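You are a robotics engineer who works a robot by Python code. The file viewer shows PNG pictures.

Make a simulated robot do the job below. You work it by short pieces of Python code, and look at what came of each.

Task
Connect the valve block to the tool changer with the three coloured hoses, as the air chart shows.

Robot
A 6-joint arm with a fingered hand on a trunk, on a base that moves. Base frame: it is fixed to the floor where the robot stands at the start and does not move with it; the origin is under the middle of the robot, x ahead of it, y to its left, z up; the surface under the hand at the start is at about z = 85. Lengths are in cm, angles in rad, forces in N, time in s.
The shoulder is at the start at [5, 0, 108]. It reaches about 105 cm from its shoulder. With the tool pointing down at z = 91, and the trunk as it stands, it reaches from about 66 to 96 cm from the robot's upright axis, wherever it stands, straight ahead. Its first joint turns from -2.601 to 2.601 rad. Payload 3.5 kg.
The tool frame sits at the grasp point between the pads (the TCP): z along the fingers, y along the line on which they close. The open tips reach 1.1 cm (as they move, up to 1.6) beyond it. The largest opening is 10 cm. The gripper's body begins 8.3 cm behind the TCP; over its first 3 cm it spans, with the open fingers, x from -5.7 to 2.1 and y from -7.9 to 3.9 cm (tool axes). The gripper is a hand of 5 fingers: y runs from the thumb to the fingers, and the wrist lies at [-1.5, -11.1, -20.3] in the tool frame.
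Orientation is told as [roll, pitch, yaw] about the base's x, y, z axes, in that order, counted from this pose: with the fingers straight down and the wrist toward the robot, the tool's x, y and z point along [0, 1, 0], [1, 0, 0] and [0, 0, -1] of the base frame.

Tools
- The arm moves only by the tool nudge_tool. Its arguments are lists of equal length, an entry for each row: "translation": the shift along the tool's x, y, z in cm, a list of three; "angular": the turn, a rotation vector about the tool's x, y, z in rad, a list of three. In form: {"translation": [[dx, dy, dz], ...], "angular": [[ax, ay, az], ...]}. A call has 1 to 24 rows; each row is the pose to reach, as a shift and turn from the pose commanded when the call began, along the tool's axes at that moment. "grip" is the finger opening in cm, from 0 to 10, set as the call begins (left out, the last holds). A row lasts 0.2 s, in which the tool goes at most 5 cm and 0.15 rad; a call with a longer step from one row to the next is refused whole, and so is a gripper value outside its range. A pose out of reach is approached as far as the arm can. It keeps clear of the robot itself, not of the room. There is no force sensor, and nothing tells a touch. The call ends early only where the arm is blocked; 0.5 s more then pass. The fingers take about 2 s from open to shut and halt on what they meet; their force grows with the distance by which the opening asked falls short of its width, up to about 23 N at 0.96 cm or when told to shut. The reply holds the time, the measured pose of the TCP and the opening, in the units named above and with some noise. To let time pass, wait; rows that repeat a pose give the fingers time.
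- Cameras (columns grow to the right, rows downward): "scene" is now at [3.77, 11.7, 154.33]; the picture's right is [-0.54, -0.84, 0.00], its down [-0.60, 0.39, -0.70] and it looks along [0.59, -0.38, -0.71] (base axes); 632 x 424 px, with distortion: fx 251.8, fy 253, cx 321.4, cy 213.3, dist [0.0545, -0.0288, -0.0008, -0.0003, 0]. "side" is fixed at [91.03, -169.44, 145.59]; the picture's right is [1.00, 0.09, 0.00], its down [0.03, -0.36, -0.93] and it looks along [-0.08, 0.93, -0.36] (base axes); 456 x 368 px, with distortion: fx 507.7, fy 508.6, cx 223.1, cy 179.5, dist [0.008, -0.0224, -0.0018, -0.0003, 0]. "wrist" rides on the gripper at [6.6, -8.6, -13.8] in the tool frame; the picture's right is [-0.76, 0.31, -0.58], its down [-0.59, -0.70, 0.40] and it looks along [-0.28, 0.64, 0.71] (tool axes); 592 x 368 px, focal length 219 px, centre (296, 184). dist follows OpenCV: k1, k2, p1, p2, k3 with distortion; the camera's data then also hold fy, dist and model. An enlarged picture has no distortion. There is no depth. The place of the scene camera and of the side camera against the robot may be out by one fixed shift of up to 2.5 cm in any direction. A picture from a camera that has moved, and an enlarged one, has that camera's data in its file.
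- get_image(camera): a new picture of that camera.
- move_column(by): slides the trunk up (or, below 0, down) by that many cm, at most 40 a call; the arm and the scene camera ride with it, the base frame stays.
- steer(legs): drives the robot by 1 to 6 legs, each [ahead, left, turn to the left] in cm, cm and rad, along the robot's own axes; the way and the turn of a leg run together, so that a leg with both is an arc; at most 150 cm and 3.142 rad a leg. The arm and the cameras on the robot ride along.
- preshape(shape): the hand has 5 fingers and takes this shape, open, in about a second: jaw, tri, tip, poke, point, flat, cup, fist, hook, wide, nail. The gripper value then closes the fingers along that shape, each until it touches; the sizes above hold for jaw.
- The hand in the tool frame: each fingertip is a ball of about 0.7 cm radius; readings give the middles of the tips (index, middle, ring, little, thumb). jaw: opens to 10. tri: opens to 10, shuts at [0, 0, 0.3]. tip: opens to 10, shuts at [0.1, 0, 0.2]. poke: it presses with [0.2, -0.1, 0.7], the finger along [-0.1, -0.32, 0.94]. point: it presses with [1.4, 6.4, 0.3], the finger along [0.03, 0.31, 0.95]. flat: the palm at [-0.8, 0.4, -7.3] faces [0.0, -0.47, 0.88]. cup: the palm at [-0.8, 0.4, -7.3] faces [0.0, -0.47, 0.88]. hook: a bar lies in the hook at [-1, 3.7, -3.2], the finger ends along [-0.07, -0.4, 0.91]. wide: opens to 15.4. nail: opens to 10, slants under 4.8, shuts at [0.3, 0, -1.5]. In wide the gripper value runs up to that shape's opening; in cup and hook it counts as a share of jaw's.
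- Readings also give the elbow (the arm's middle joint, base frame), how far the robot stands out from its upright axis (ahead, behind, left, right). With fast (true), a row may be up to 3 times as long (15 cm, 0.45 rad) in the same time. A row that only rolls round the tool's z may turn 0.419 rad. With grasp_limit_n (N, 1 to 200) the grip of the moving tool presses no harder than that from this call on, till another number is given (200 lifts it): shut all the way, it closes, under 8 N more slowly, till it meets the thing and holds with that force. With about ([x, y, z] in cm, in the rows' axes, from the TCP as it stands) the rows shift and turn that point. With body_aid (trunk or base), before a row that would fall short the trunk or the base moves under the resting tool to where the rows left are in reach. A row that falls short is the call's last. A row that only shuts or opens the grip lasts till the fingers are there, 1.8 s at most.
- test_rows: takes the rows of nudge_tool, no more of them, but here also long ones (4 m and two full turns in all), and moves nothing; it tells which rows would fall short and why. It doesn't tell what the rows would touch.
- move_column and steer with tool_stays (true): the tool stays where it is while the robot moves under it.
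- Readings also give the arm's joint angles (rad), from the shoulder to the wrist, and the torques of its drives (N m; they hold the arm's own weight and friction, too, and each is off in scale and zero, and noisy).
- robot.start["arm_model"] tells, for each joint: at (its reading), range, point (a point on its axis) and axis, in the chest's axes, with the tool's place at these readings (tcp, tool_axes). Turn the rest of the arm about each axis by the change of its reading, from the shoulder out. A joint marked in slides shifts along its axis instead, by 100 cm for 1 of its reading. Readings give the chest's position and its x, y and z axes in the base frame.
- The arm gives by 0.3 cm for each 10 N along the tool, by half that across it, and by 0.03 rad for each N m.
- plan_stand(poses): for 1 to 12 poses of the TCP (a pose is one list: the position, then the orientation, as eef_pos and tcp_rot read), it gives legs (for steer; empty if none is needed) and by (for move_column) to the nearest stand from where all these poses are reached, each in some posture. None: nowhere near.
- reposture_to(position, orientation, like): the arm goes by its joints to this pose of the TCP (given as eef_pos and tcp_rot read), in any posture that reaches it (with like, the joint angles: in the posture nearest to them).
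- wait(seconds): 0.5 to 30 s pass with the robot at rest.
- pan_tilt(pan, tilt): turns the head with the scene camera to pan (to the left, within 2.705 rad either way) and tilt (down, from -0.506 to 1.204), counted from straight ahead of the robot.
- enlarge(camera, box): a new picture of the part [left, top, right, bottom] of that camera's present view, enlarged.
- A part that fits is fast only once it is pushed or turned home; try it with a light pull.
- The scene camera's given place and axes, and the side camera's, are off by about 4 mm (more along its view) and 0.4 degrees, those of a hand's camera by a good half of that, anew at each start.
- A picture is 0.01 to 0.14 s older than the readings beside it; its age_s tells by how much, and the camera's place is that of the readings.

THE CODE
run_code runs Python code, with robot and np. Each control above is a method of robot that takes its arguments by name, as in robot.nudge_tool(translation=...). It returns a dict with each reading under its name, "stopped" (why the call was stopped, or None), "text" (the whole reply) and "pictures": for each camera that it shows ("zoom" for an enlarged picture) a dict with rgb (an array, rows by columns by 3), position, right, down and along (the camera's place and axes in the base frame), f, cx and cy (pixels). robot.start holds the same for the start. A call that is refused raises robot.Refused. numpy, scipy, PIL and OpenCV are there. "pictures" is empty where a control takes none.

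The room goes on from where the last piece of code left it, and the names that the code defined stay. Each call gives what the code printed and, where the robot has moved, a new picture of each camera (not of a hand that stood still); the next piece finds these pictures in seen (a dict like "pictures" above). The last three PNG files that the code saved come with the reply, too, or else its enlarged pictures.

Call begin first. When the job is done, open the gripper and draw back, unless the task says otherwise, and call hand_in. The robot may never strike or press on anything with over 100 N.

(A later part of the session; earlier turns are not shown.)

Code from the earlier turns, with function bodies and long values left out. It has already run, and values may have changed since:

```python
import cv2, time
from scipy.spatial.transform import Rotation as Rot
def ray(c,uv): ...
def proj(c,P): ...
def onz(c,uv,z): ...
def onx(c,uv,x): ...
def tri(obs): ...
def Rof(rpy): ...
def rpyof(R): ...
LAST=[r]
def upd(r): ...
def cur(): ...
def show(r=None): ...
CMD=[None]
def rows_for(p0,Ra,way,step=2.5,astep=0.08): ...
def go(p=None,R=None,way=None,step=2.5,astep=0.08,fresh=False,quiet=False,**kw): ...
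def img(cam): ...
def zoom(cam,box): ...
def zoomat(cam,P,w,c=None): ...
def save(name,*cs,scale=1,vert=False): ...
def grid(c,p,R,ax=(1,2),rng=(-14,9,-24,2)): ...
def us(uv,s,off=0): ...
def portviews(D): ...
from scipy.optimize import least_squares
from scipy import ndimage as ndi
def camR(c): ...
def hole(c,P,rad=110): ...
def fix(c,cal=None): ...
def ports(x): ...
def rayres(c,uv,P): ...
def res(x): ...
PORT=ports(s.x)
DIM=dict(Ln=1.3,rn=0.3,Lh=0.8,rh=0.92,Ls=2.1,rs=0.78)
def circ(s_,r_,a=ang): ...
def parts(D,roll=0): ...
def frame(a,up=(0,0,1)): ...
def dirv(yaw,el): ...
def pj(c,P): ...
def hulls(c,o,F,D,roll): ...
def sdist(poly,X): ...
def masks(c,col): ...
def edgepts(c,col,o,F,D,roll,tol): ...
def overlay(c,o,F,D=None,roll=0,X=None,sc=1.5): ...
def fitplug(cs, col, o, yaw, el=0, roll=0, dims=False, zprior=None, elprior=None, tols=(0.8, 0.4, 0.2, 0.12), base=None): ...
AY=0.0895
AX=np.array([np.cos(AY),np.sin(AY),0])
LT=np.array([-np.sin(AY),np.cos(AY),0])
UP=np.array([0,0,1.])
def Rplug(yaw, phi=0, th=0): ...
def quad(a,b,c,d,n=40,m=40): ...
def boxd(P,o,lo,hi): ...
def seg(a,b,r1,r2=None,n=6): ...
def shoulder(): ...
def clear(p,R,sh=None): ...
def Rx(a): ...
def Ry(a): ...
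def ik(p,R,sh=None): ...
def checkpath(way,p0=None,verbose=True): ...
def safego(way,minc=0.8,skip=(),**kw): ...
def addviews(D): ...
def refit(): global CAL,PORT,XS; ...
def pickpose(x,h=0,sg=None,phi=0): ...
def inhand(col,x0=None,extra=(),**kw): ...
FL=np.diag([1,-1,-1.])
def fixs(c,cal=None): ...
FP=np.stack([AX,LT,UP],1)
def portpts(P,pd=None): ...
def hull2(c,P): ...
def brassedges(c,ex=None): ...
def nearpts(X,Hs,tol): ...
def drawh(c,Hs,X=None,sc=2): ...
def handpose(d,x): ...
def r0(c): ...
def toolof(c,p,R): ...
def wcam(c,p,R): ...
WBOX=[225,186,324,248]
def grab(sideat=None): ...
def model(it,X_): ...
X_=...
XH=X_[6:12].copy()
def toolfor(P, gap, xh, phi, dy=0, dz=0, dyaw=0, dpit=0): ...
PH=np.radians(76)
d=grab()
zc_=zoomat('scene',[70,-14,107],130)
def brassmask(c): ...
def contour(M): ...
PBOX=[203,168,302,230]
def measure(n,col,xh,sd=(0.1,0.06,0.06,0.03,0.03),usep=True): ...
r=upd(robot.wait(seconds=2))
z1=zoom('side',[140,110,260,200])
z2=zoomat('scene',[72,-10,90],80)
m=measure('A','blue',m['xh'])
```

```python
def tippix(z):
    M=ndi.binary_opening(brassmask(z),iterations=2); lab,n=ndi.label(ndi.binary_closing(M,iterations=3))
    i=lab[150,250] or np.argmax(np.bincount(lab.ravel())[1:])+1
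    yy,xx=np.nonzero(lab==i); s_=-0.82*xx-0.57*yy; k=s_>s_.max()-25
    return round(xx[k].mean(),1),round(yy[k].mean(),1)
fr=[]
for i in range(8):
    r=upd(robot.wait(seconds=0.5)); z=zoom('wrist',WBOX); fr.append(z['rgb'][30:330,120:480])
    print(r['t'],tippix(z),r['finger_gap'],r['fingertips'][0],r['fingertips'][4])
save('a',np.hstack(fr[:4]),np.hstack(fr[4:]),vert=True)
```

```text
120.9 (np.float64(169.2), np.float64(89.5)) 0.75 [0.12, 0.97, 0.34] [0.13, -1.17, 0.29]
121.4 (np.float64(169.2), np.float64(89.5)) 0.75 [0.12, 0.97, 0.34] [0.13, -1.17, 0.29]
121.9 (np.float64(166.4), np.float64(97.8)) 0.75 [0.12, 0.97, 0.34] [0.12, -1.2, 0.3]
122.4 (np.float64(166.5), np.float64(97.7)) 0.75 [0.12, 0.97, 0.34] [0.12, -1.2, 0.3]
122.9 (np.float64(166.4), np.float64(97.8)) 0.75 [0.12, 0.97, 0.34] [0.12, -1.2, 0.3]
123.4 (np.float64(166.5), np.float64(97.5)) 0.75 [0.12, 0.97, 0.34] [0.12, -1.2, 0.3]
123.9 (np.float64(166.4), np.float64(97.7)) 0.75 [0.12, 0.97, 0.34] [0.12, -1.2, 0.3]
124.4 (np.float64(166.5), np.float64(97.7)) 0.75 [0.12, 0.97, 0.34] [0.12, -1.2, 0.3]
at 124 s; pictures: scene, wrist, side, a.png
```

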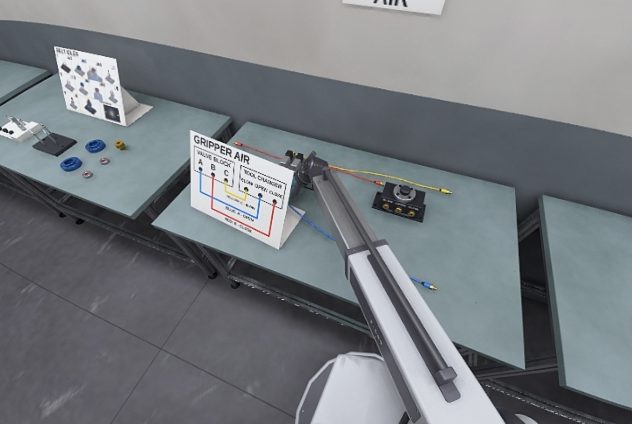

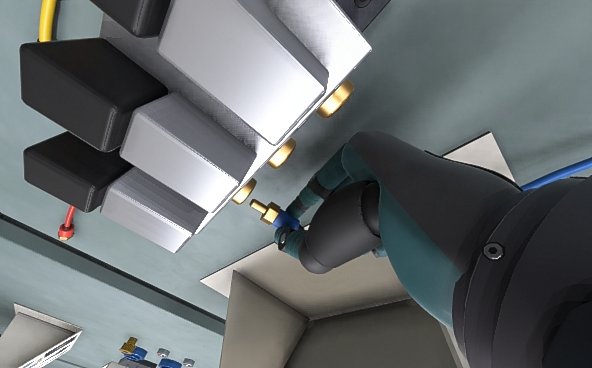

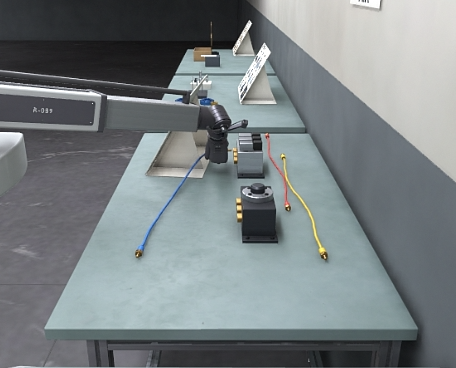

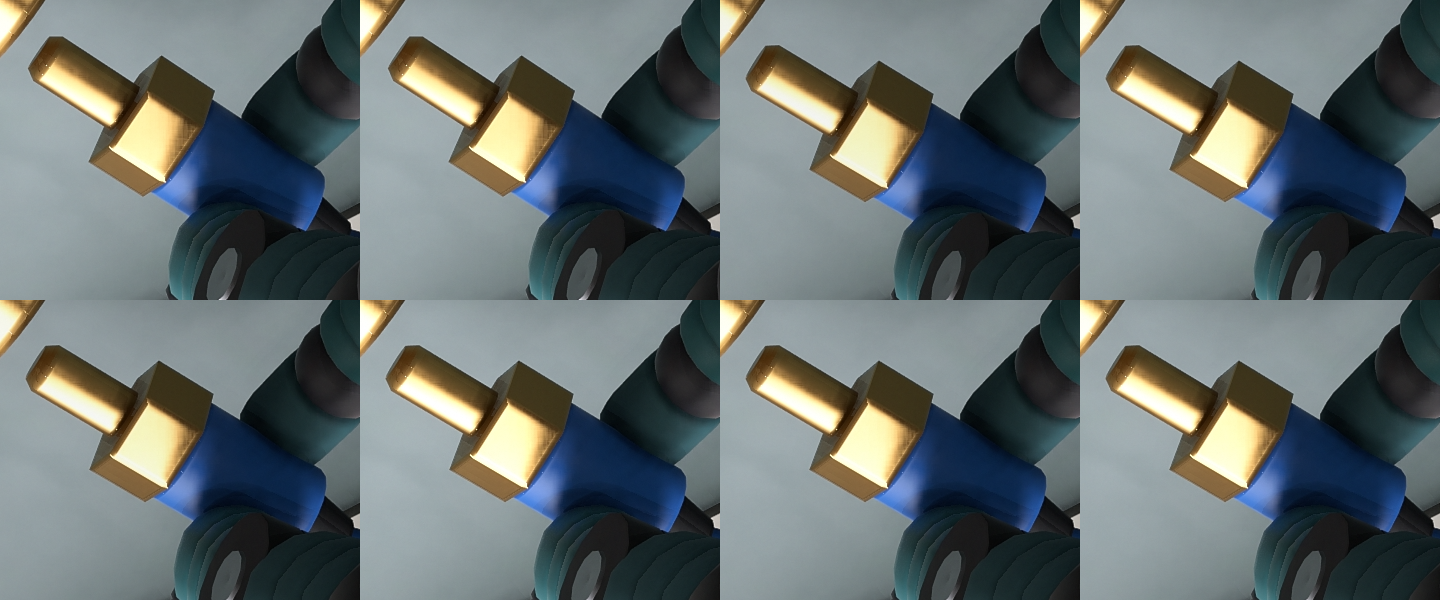

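```python
def parts(D,roll=0):
    Ln,rn,Lh,rh,Ls,rs=[D[k] for k in ['Ln','rn','Lh','rh','Ls','rs']]
    nip=np.vstack([circ(0,rn),circ(Ln-0.22,rn),circ(Ln-0.03,rn-0.12)])
    ha=roll+np.arange(6)*np.pi/3
    hx=np.vstack([circ(0,rh,ha),circ(-Lh,rh,ha)])
    sl=np.vstack([circ(-Lh,rs),circ(-Lh-Ls+0.12,rs),circ(-Lh-Ls,rs-0.12)])
    return [nip,hx,sl]
def masks(c,col):
    im=cv2.GaussianBlur(np.array(c['rgb'],np.uint8),(0,0),0.8); hsv=cv2.cvtColor(im,cv2.COLOR_RGB2HSV).astype(int); H,S,V=hsv[...,0],hsv[...,1],hsv[...,2]
    f=im.astype(float)
    brass=(H>=8)&(H<=38)&(f[...,0]-f[...,2]>6)&(S>35)
    m={'blue':(H>=102)&(H<=118)&(S>120)&(V>45),'red':((H<=8)|(H>=170))&(S>90)&(V>45),'yellow':(H>=18)&(H<=36)&(S>110)&(V>60)}[col]
    finger=((H>=78)&(H<=101)&(S>85))|(V<40)
    return brass,m,finger
def correct(m,n,gap,ga=0.7,gp=1.0):
    p0,Ra=CMD[0]; e=m['e']; a=m['a']
    tipw=PORT[n]+FP@e
    rv=FP@np.array([0,a[2],-a[1]])*ga
    Q=Rot.from_rotvec(rv).as_matrix()
    off=m['d']['p']-tipw
    dp=Q@off-off+FP@np.array([-gap-e[0],-e[1]*gp,-e[2]*gp])
    return p0+dp,Q@Ra
m=measure('A','blue',np.r_[2.29,-0.15,-0.6,0,-0.02,1.25])
t=correct(m,'A',0.35); print(clear(*t)); go(way=[t],step=0.5,astep=0.03)
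m2=measure('A','blue',m['xh']); save('a',m['im'],m2['im'],vert=True)
```

```text
A tip(ax,left,up) [-0.52  0.23  0.36] axis left,up [0.069, 0.027] | dtool [-0.18 -0.14  0.02] inhand [2.27, -0.09, -0.721, 0.051, -0.044, 1.204] 123 48 73
{'h-chart': 2.03, 'table': 1.38, 'vb': 3.11, 'tc': 21.51, 'ports': 2.08, 'beam': 3.28, 'wall': 29.7, 'L': 75.81, 'q6': 0.98}
t 125.1 pos [76.62, -0.7, 89.87] rot [-0.121, 1.328, -1.625] gap 0.75 q [-0.761, 1.356, 0.0, 0.279, 0.635, -0.988, 2.03] stop None
A tip(ax,left,up) [-0.4  -0.03  0.09] axis left,up [0.039, 0.013] | dtool [-0.19 -0.17  0.06] inhand [2.258, -0.083, -0.742, 0.056, -0.054, 1.207] 123 49 75
at 125 s; pictures: scene, wrist, side, a.png
```

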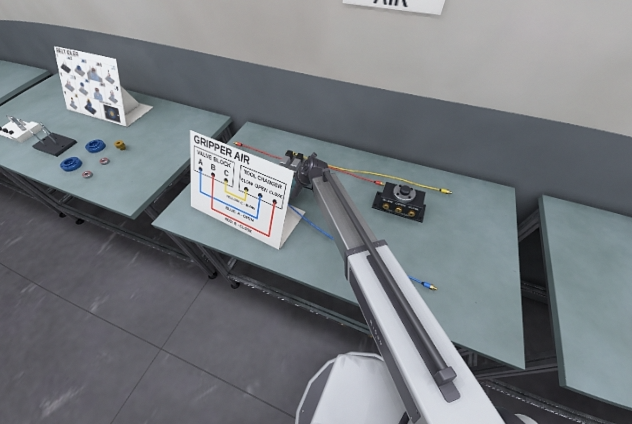

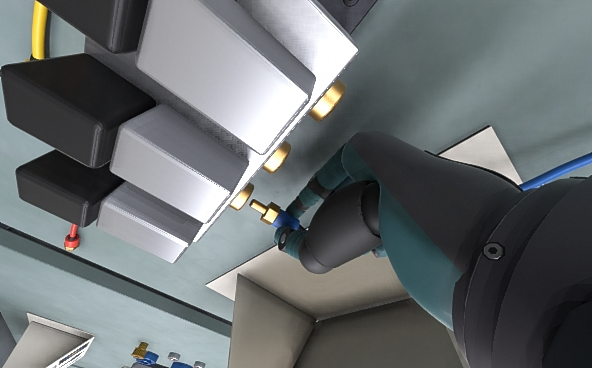

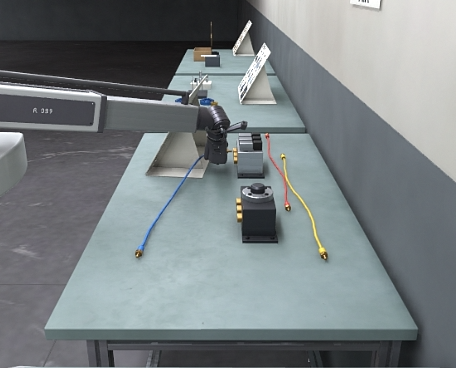

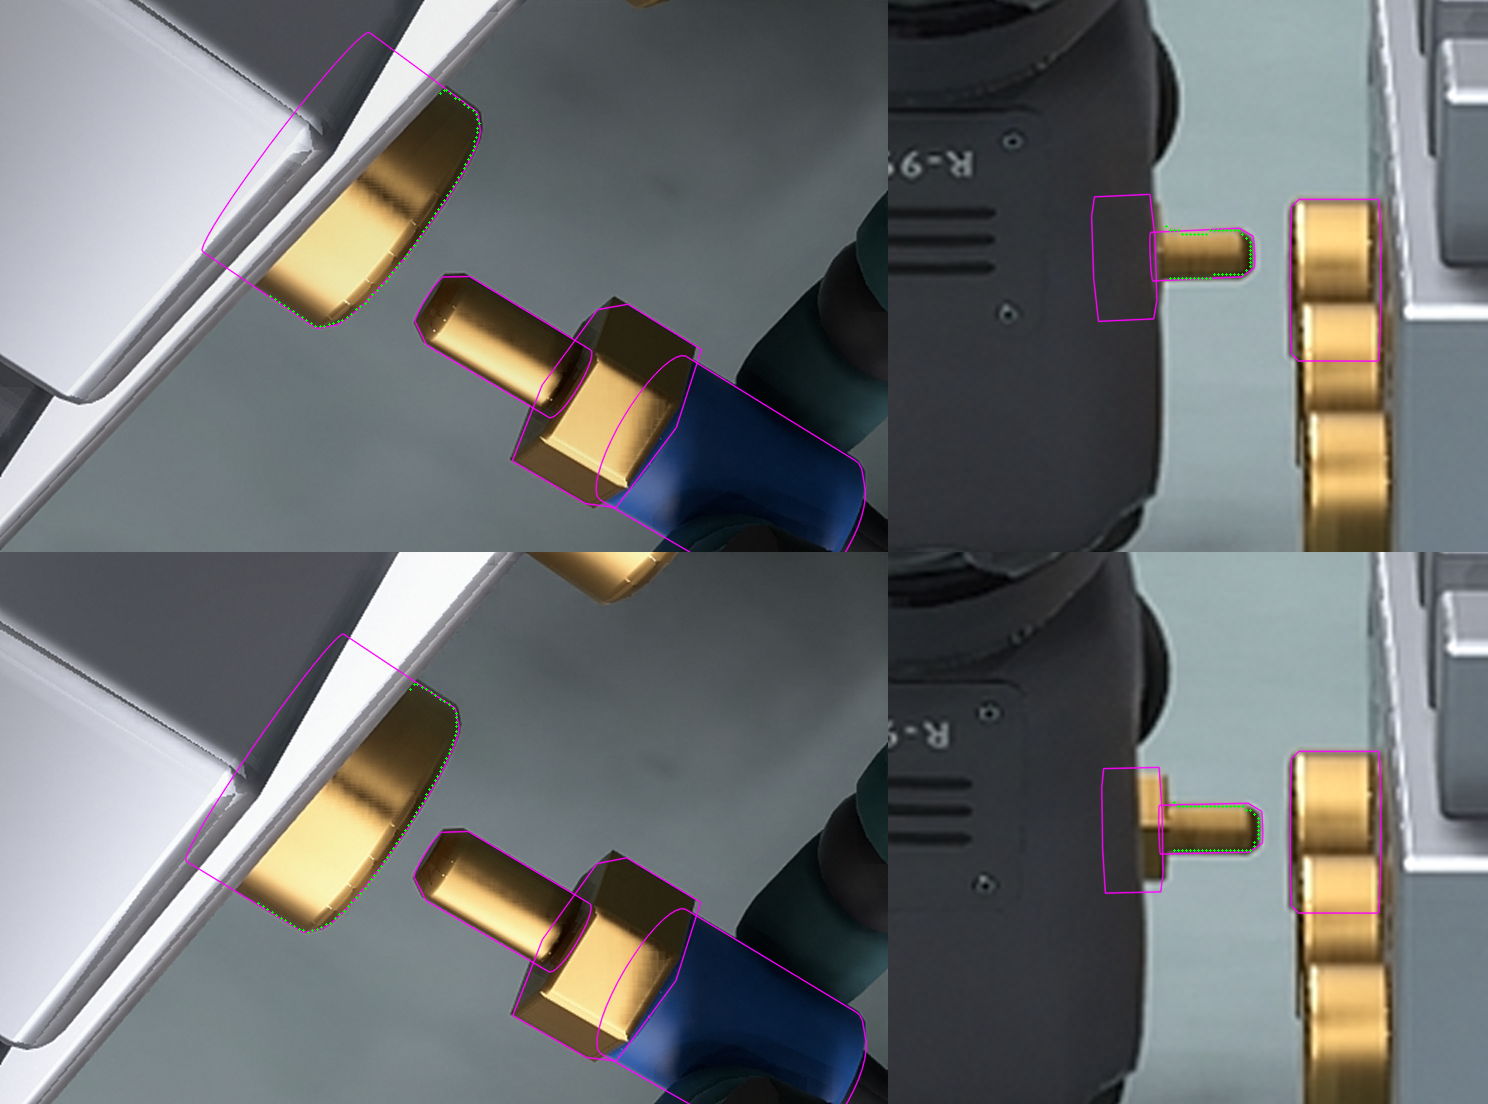

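```python
def snap(n):
    P=PORT[n]; a_=zoom('wrist',[215,165,335,250]); cs=zoomat('side',P+[-1.9,0,0.5],76); u,v=proj(fixs(cs),P).astype(int)
    b_=cv2.resize(np.array(cs['rgb'][max(0,v-61):v+62,max(0,u-100):u+50]),None,fx=3,fy=3,interpolation=cv2.INTER_CUBIC)
    h=min(a_['rgb'].shape[0],b_.shape[0]); return np.hstack([a_['rgb'][:h],b_[:h]])
def push(dx,step=0.25,**kw):
    p0,Ra=CMD[0]; r=go(p0+dx*AX,Ra,step=step,quiet=True,**kw)
    print('lag(ax,left,up)',((cur()[0]-(p0+dx*AX))@FP).round(2),'tcp',cur()[0],'tq',r['joint torques'],'idx',r['fingertips'][0],'th',r['fingertips'][4],'gap',r['finger_gap'])
t=correct(m2,'A',0.3,ga=0.5,gp=0.8); go(way=[t],step=0.5,astep=0.03)
push(0.0); s1=snap('A')
push(0.4); s2=snap('A')
push(0.4); s3=snap('A')
save('a',s1,s2,s3,vert=True)
```

```text
t 125.8 pos [76.72, -0.47, 89.73] rot [-0.161, 1.327, -1.691] gap 0.75 q [-0.764, 1.354, 0.0, 0.279, 0.634, -0.977, 2.059] stop None
lag(ax,left,up) [0.17 0.15 0.4 ] tcp [76.72 -0.47 89.73] tq [2.22, 22.47, -0.22, -5.89, 0.36, 0.56, -0.1] idx [0.12, 0.97, 0.34] th [0.12, -1.2, 0.3] gap 0.75
lag(ax,left,up) [0.19 0.21 0.4 ] tcp [77.13 -0.37 89.73] tq [2.57, 23.51, -0.28, -6.01, 0.3, 0.61, -0.07] idx [0.12, 0.97, 0.34] th [0.12, -1.2, 0.3] gap 0.75
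lag(ax,left,up) [-0.19  0.16  0.4 ] tcp [77.16 -0.42 89.73] tq [5.1, 25.74, -0.31, -0.93, 0.25, 1.83, 0.07] idx [0.09, 1.26, 0.28] th [0.04, -1.28, 0.35] gap 0.76
at 127 s; pictures: scene, wrist, side, a.png
```

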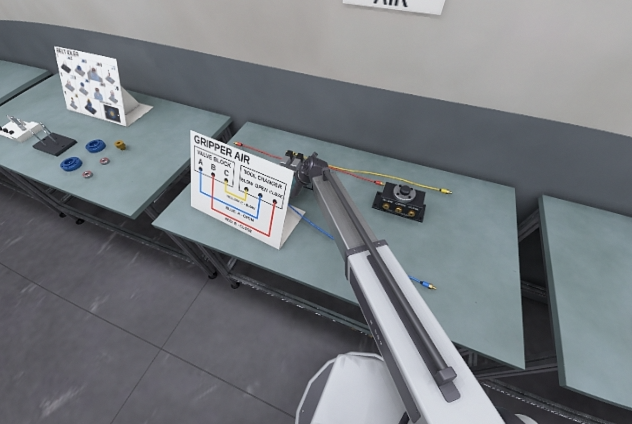

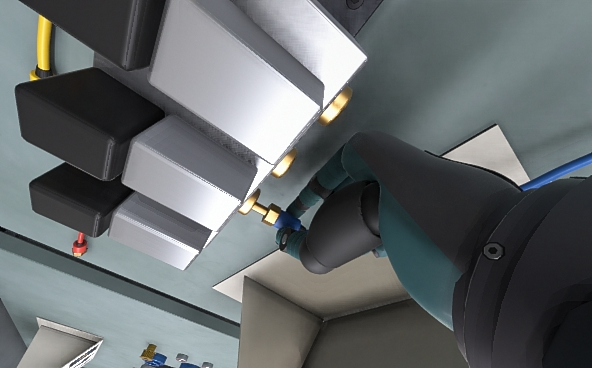

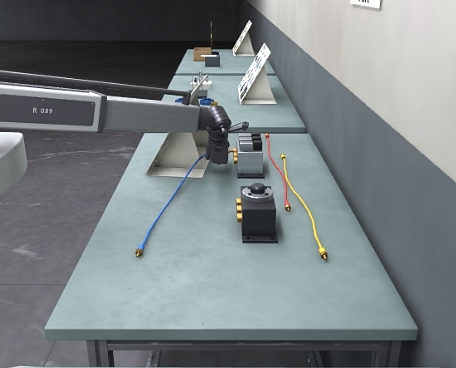

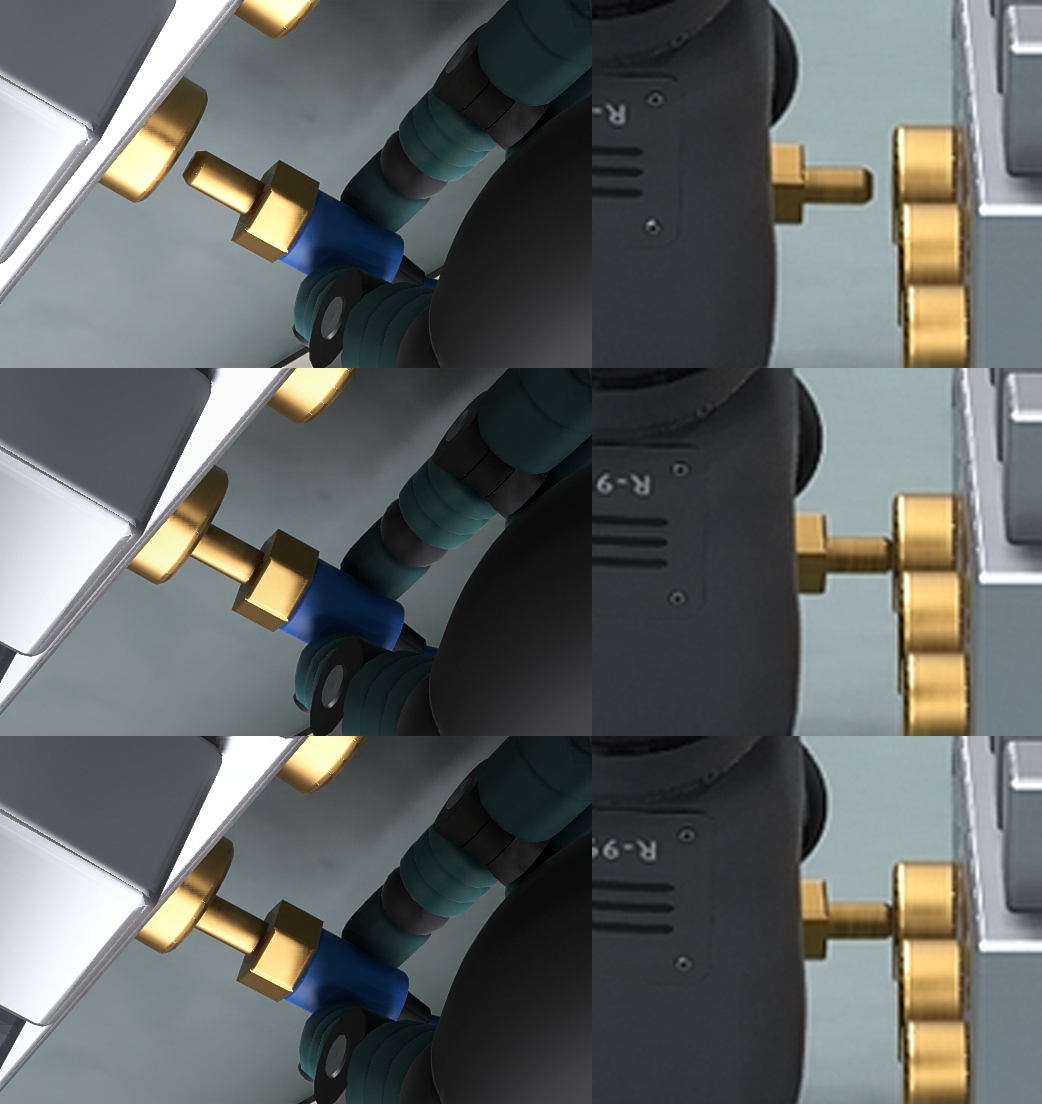

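```python
push(-0.8); 
def normals(poly,step=3):
    out=[]
    for a_,b_ in zip(poly,np.roll(poly,-1,0)):
        out.append((a_,b_))
    L=np.r_[0,np.cumsum([np.linalg.norm(b_-a_) for a_,b_ in out])]; S=np.arange(0,L[-1],step); P=[];N=[]
    for s_ in S:
        i=np.searchsorted(L,s_,'right')-1; a_,b_=out[i]; e=(b_-a_)/(L[i+1]-L[i]); P.append(a_+e*(s_-L[i])); N.append([e[1],-e[0]])
    return np.array(P),np.array(N)
def refine_edges(c,P,N,rng):
    # step from brass (R>B) to background, using the normalised colour
    im=cv2.GaussianBlur(np.array(c['rgb'],np.float32),(0,0),0.7)
    t=np.arange(-rng,rng+0.01,0.25); X=P[:,None]+N[:,None]*t[None,:,None]
    V=np.stack([ndi.map_coordinates(im[...,k],[X[...,1],X[...,0]],order=1,mode='nearest') for k in range(3)],-1)
    out=[]
    for i in range(len(P)):
        v=V[i]; bg=v[-8:].mean(0)
        if bg[0]-bg[2]>2 or v[-8:].std(0).max()>9: continue
        ch=(v[:,0]-v[:,2])/(v.sum(1)+20)
        if ch.max()<0.03: continue
        D=np.linalg.norm(v-bg,axis=1); thr=max(14,0.0)
        k=len(t)-8
        while k>0 and D[k]<thr: k-=1
        if k<10: continue
        pk=D[max(k-10,0):k+1].max(); j=k
        while j>0 and D[j]<0.5*pk: j-=1
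        if ch[max(j-14,0):j+1].max()<0.015: continue
        out.append(X[i,j]+0.125*N[i])
    return np.array(out).reshape(-1,2)
def measure2(n,col,xh,sd=(0.1,0.08,0.08,0.04,0.04),dt0=None):
    m=measure(n,col,xh); d=m['d']; P=PORT[n]; cs=fixs(d['s']); xh1=m['xh']
    o,F=handpose(d,xh1); x=np.r_[P+FP@m['e']-(o+F[:,0]*DIM['Ln']),xh1,0,0]
    def mod(x):
        dd=dict(p=d['p']+x[:3],R=d['R']); o,F=handpose(dd,x[3:9])
        cw=wcam(d['w'],dd['p'],dd['R']); c2=wcam(d['w2'],dd['p'],dd['R'])
        return o,F,cw,c2,hulls(cw,o,F,DIM,x[8]),hulls(cs,o,F,DIM,x[8]),hull2(c2,portpts(P)),hulls(c2,o,F,DIM,x[8])
    for it in range(2):
        o,F,cw,c2,Hw,Hs,Hp,H2=mod(x); kw=cw['f']/((o-cw['position'])@cw['along']); ks=cs['f']/((o-cs['position'])@cs['along'])
        Xw,_=edgepts(cw,col,o,F,DIM,x[8],0.08); Xw=Xw[sdist(Hw[0],Xw)>0.15*kw]; Xw=Xw[sdist(hull2(cw,portpts(P)),Xw)>0.15*kw][::4]
        A_,N_=normals(H2[0],4); k=(sdist(H2[1],A_)>0.12*kw)&(sdist(Hp,A_+N_*8)>3); Xn=refine_edges(c2,A_[k],N_[k],8)
        A_,N_=normals(Hp,4); k=(sdist(hull2(c2,portpts(P,[1.165,0.6])),A_)<2)&(sdist(H2[0],A_+N_*8)>3)&(sdist(H2[1],A_+N_*8)>3); Xp=refine_edges(c2,A_[k],N_[k],8)
        A_,N_=normals(Hs[0],1.5); k=sdist(Hs[1],A_)>0.15*ks
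        for q_ in PORT.values(): k&=sdist(hull2(cs,portpts(q_)),A_+N_*5)>1
        Xs=refine_edges(cs,A_[k],N_[k],5)
        def rs(x):
            o,F,cw,c2,Hw,Hs,Hp,H2=mod(x); out=[]
            if len(Xw): out.append((np.min([sdist(h,Xw) for h in Hw],0)+.5)/kw/0.03)
            if len(Xn): out.append(sdist(H2[0],Xn)/kw/0.015)
            if len(Xs): out.append((sdist(Hs[0],Xs)+x[9])/ks/0.02)
            if len(Xp): out.append((sdist(Hp,Xp)+x[10])/kw/0.015)
            out+=[np.tile(x[:3]/0.15,3),np.tile((x[3:8]-xh[:5])/np.array(sd),3),x[9:]/0.5]
            return np.concatenate(out)
        x=least_squares(rs,x,loss='soft_l1',max_nfev=20).x
    o,F,cw,c2,Hw,Hs,Hp,H2=mod(x); tip=o+F[:,0]*DIM['Ln']; e=(tip-P)@FP; a=F[:,0]@FP
    print(' fine: tip',e.round(2),'axis',a[1:].round(3).tolist(),'| dtool',(x[:3]@FP).round(2),'inhand',x[3:].round(3).tolist(),len(Xn),len(Xs),len(Xp))
    def axl(im,c,sc):
        q=(pj(c,np.array([P-3*AX,P+1.2*AX]))+.5)*sc-.5; cv2.line(im,tuple(np.round(q[0]*8).astype(int).tolist()),tuple(np.round(q[1]*8).astype(int).tolist()),(0,255,255),1,cv2.LINE_AA,3); return im
    i1=axl(drawh(c2,H2+[Hp],np.vstack([Xp,Xn]),1.5),c2,1.5)
    u,v=proj(cs,P).astype(int); i2=axl(drawh(cs,Hs[:2]+[hull2(cs,portpts(P))],Xs,6),cs,6); i2=i2[max(0,6*v-276):6*v+276,max(0,6*u-400):6*u+200]
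    return dict(e=e,a=a,xh=x[3:9],im=np.hstack([i1[:i2.shape[0]],i2[:i1.shape[0]]]),d=d)
m=measure2('A','blue',m2['xh']); save('a',m['im'],scale=1.2)
```

```text
lag(ax,left,up) [0.25 0.16 0.37] tcp [76.8  -0.45 89.7 ] tq [2.23, 22.0, -0.22, -6.78, 0.32, 0.42, -0.13] idx [0.2, 1.03, 0.36] th [0.04, -1.28, 0.35] gap 0.75
A tip(ax,left,up) [-0.4   0.21  0.08] axis left,up [0.041, 0.049] | dtool [-0.27 -0.22  0.03] inhand [2.201, 0.018, -0.79, 0.108, -0.072, 1.237] 125 49 77
 fine: tip [-0.42  0.26  0.04] axis [0.051, 0.034] | dtool [-0.29 -0.19  0.02] inhand [2.199, 0.014, -0.791, 0.097, -0.084, 1.236, -0.044, -0.979] 56 36 68
at 128 s; pictures: scene, wrist, side, a.png
```

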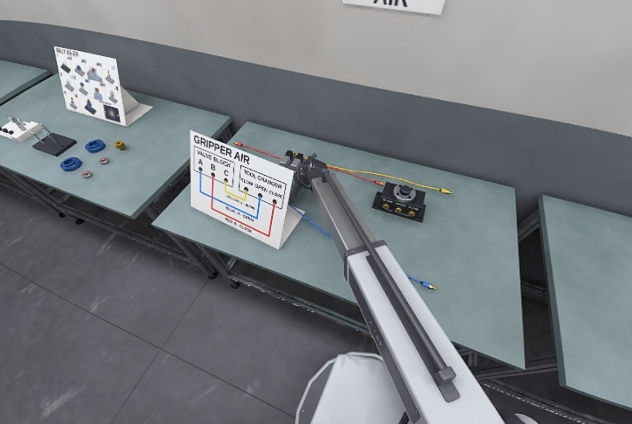

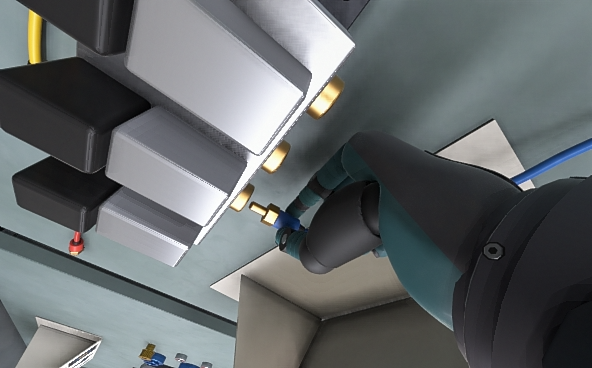

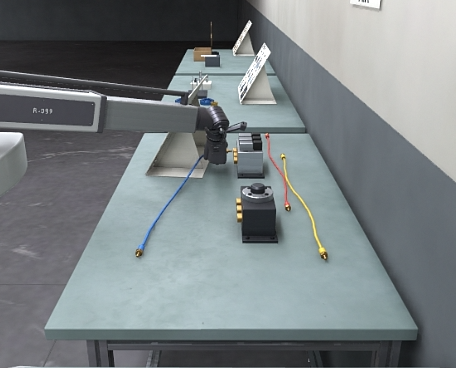

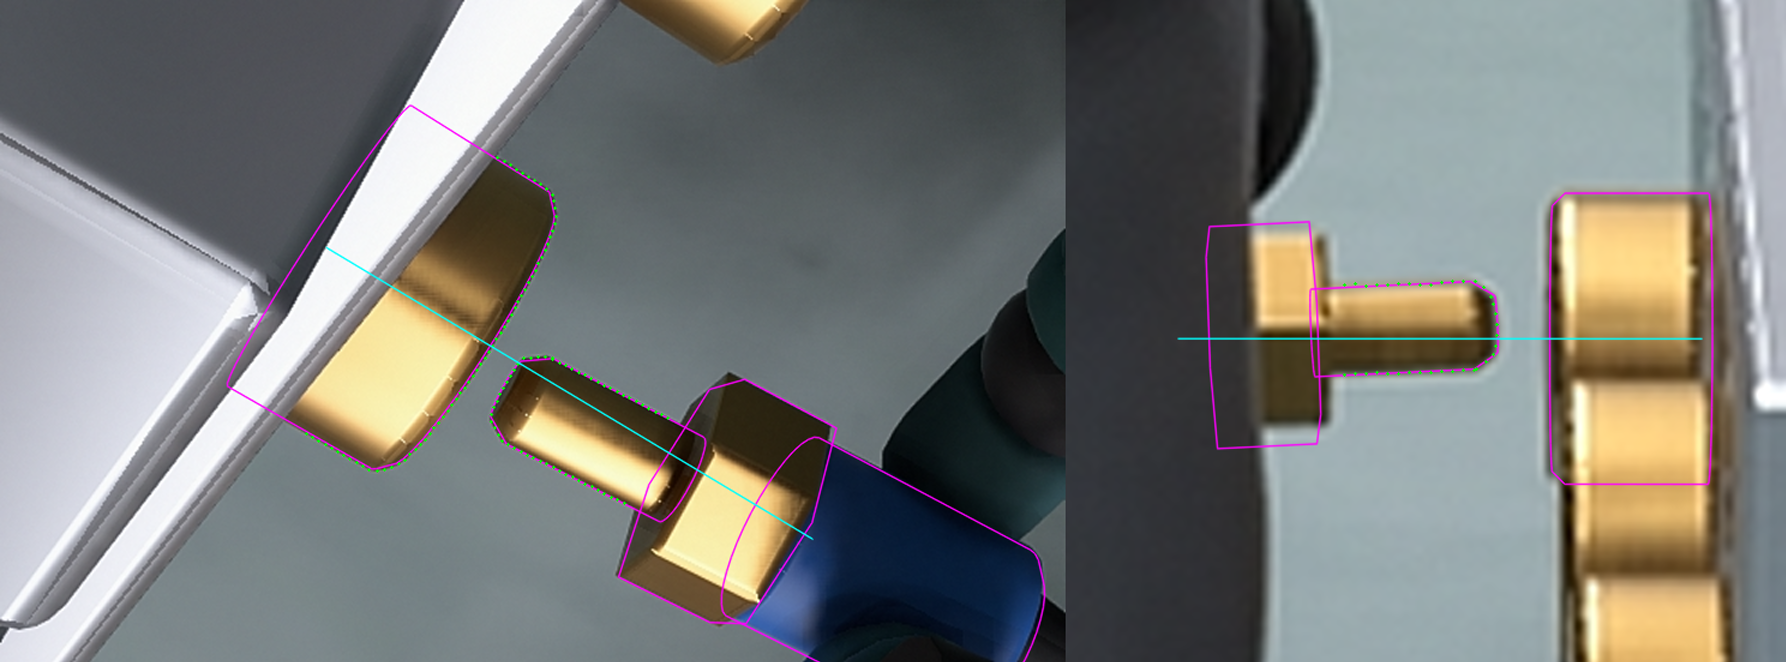

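```python
DIM['rh']=0.875
def bestroll(col,xh,d=None):
    p,R=cur(); z=wcam(zoom('wrist',WBOX),p,R); dd=dict(p=p,R=R); best=None
    o,F=handpose(dd,xh); X,k=edgepts(z,col,o,F,DIM,xh[5],0.25); X=X[::2]
    for r0 in np.arange(0,1.04,0.17):
        def rs(x):
            o,F=handpose(dd,x); return np.r_[(np.min([sdist(h,X) for h in hulls(z,o,F,DIM,x[5])],0)+.5)/k/0.02,(x[:5]-xh[:5])/np.array([.05,.05,.02,.03,.02])]
        s_=least_squares(rs,np.r_[xh[:5],r0],loss='soft_l1',max_nfev=15)
        if best is None or s_.cost<best.cost: best=s_
    print('roll fit',best.x.round(3).tolist(),round(best.cost,1)); return best.x
t=correct(m,'A',0.3,ga=0.3); go(way=[t],step=0.5,astep=0.03)
xh=bestroll('blue',m['xh'])
m=measure2('A','blue',xh); save('a',m['im'],scale=1.2)
```

```text
t 128.9 pos [76.76, -0.65, 89.64] rot [-0.188, 1.323, -1.726] gap 0.75 q [-0.763, 1.354, 0.0, 0.278, 0.63, -0.981, 2.072] stop None
roll fit [2.241, 0.02, -0.797, 0.091, -0.106, 0.342] 109.3
A tip(ax,left,up) [-0.3  -0.1   0.07] axis left,up [0.035, 0.041] | dtool [-0.23 -0.18  0.03] inhand [2.197, 0.012, -0.804, 0.109, -0.074, 0.333] 126 49 77
 fine: tip [-0.31 -0.04  0.03] axis [0.052, 0.02] | dtool [-0.25 -0.15  0.02] inhand [2.202, 0.013, -0.798, 0.093, -0.095, 0.329, -0.039, -1.039] 55 31 67
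at 129 s; pictures: scene, wrist, side, a.png
```

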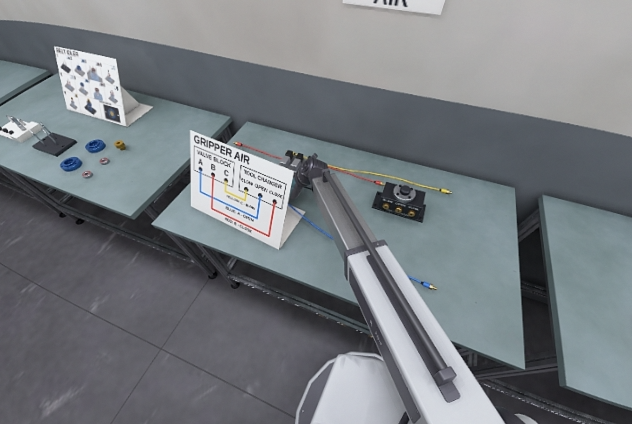

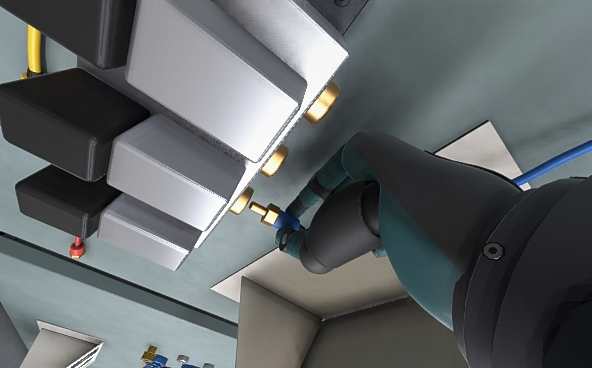

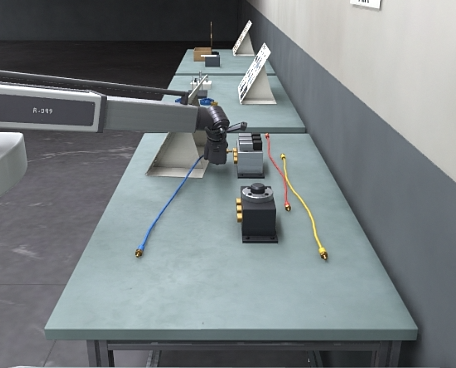

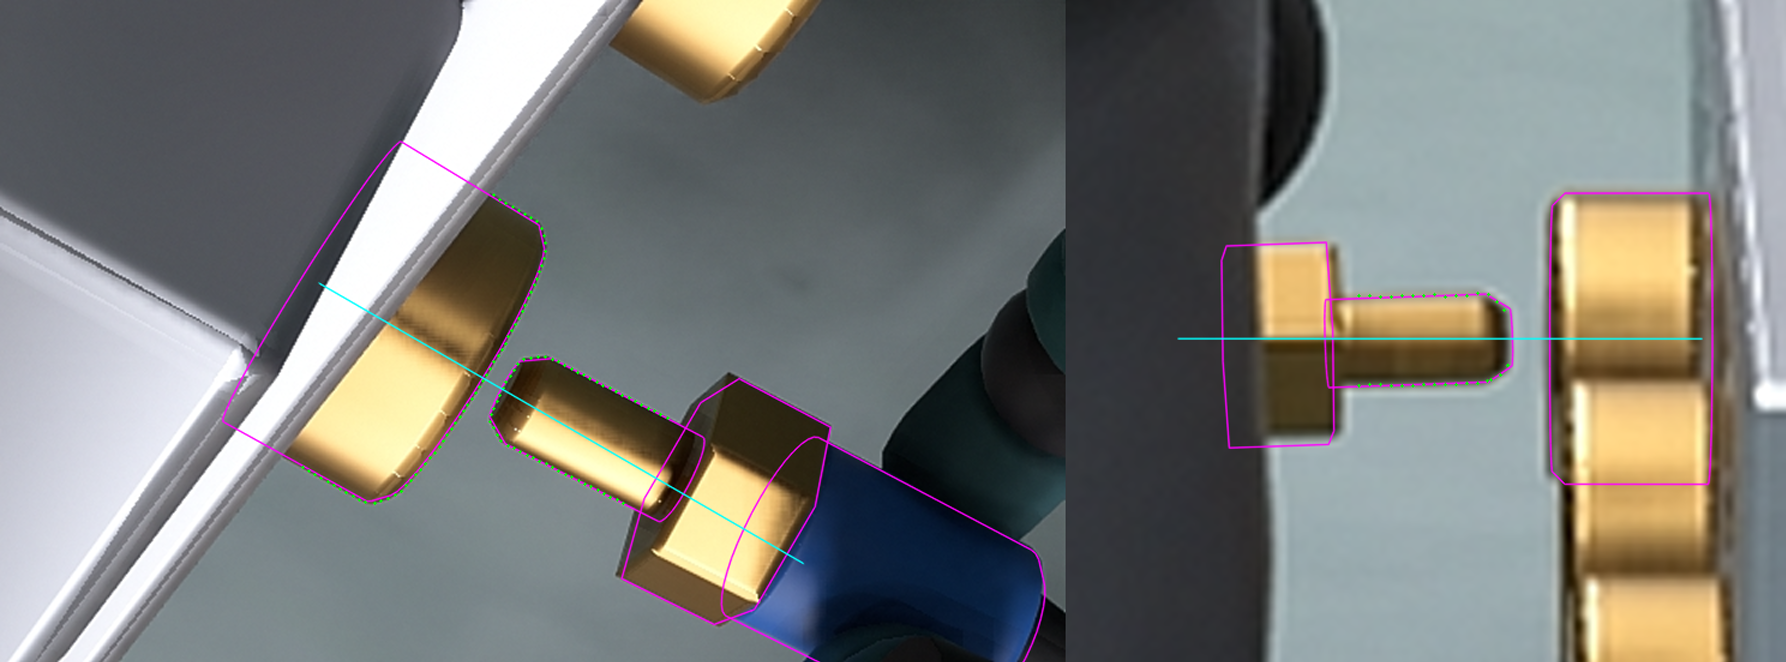

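```python
def force(tq0):
    r=LAST[0]; dq=np.array(r['joint torques'])-np.array(tq0); p,R=cur(); sh=shoulder(); wc=p+R@[-1.5,-11.1,-20.3]; F=frame(wc-sh)
    J=np.array([np.cross([0,0,-1.],(p-sh)/100),np.cross(-F[:,1],(p-sh)/100),F[:,0]])
    return np.linalg.solve(J,dq[[0,1,3]])@FP
push(0.2); tq0=LAST[0]['joint torques']; ims=[]
for i in range(3):
    push(0.3); f=force(tq0); print('F',f); ims.append(snap('A'))
    if f[0]>6: break
save('a',*ims,vert=True)
```

```text
lag(ax,left,up) [ 0.   -0.05  0.31] tcp [76.9  -0.86 89.64] tq [2.13, 22.09, -0.17, -6.36, 0.36, 0.49, -0.08] idx [0.2, 1.03, 0.36] th [0.04, -1.28, 0.35] gap 0.76
lag(ax,left,up) [0.14 0.07 0.37] tcp [77.32 -0.7  89.7 ] tq [2.07, 22.08, -0.35, -5.63, 0.33, 0.62, -0.11] idx [0.2, 1.03, 0.36] th [0.04, -1.28, 0.35] gap 0.76
F [ 0.43  0.56 -0.27]
lag(ax,left,up) [-0.04  0.04  0.34] tcp [77.45 -0.72 89.67] tq [3.7, 23.15, -0.24, -3.74, 0.24, 1.13, -0.02] idx [0.2, 1.03, 0.36] th [0.04, -1.28, 0.35] gap 0.76
F [3.03 0.59 0.21]
lag(ax,left,up) [-0.16  0.01  0.29] tcp [77.63 -0.74 89.62] tq [6.14, 23.8, -0.27, 0.27, -0.14, 2.08, 0.16] idx [0.13, 1.08, 0.38] th [0.04, -1.28, 0.35] gap 0.76
F [ 7.53  1.28 -0.5 ]
at 132 s; pictures: scene, wrist, side, a.png
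```

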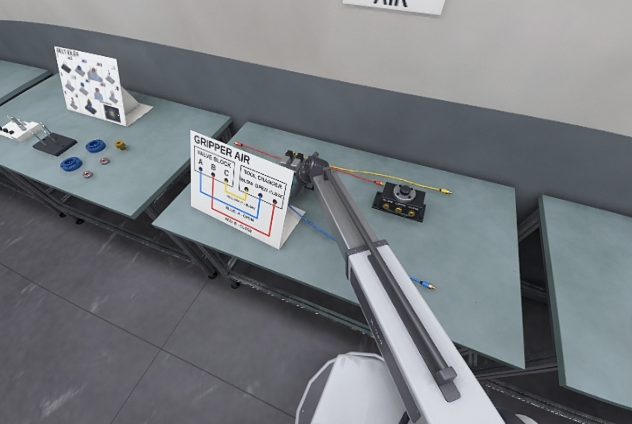

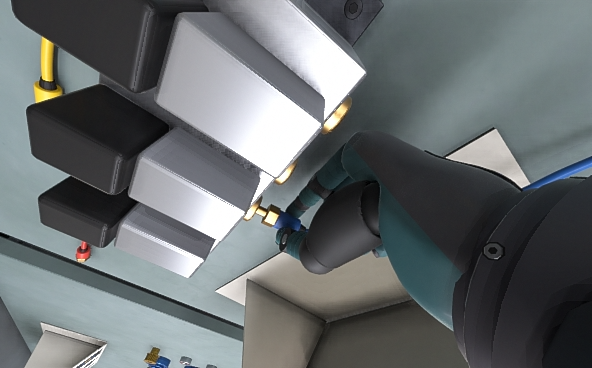

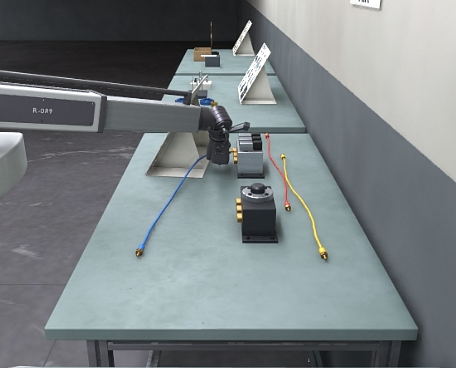

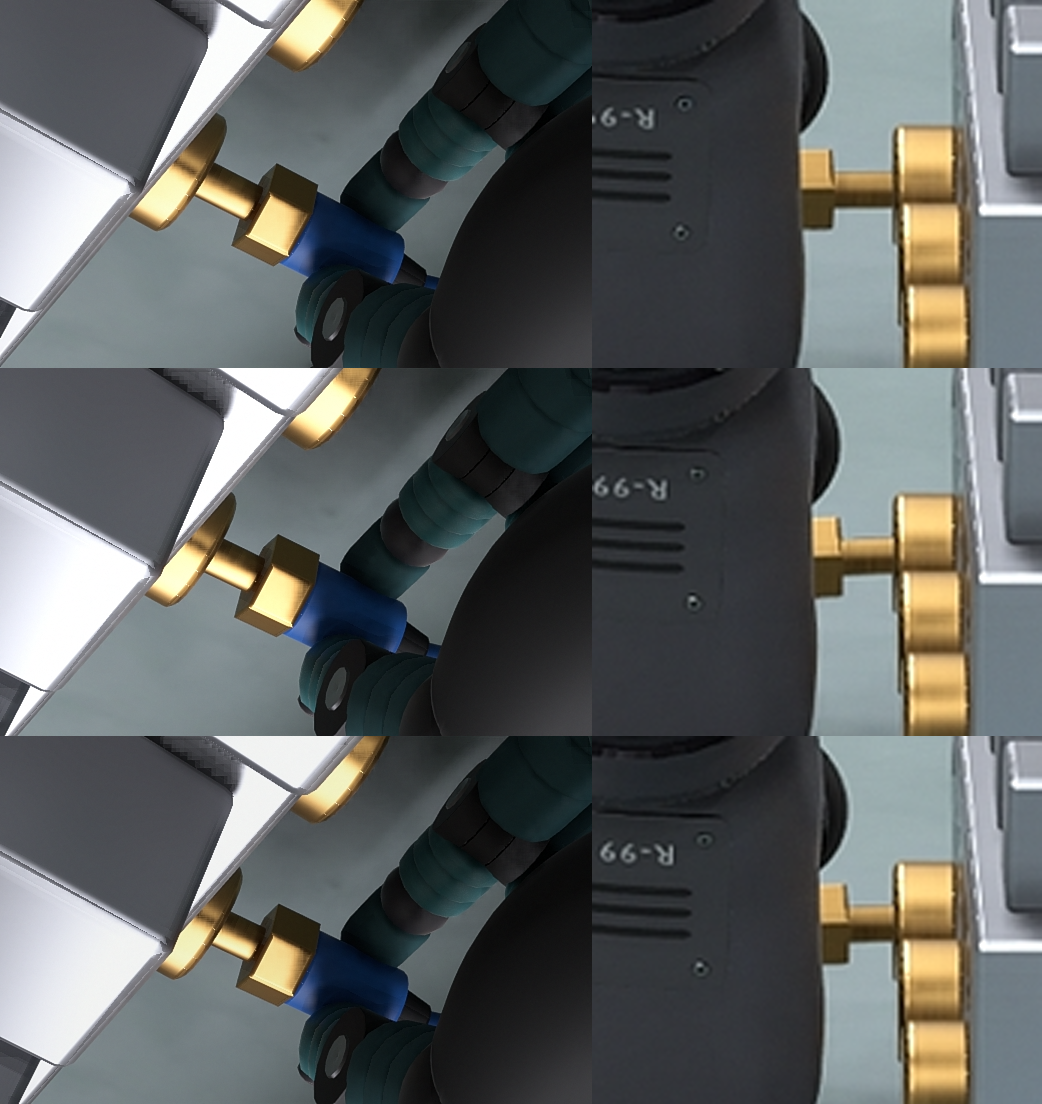

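```python
ims=[]
for i in range(3):
    push(0.3); f=force(tq0); print('F',f); ims.append(snap('A'))
    if f[0]>17: break
save('a',*ims,vert=True)
```

```text
lag(ax,left,up) [-0.2   0.11  0.36] tcp [77.88 -0.61 89.69] tq [5.94, 24.5, -0.22, -1.15, -0.05, 1.81, 0.13] idx [0.13, 1.08, 0.38] th [0.04, -1.28, 0.35] gap 0.76
F [6.55 0.6  0.75]
lag(ax,left,up) [-0.37  0.22  0.29] tcp [78.   -0.49 89.62] tq [9.81, 26.12, -0.39, 3.04, -0.25, 3.05, 0.28] idx [0.06, 1.16, 0.32] th [-0.09, -1.24, 0.23] gap 0.77
F [12.34  0.3   1.  ]
lag(ax,left,up) [-0.51  0.13  0.22] tcp [78.17 -0.57 89.55] tq [12.65, 27.82, -0.29, 7.81, -0.64, 4.15, 0.45] idx [0.06, 1.16, 0.32] th [-0.19, -1.11, 0.21] gap 0.76
F [17.78  1.27  1.12]
at 134 s; pictures: scene, wrist, side, a.png
```

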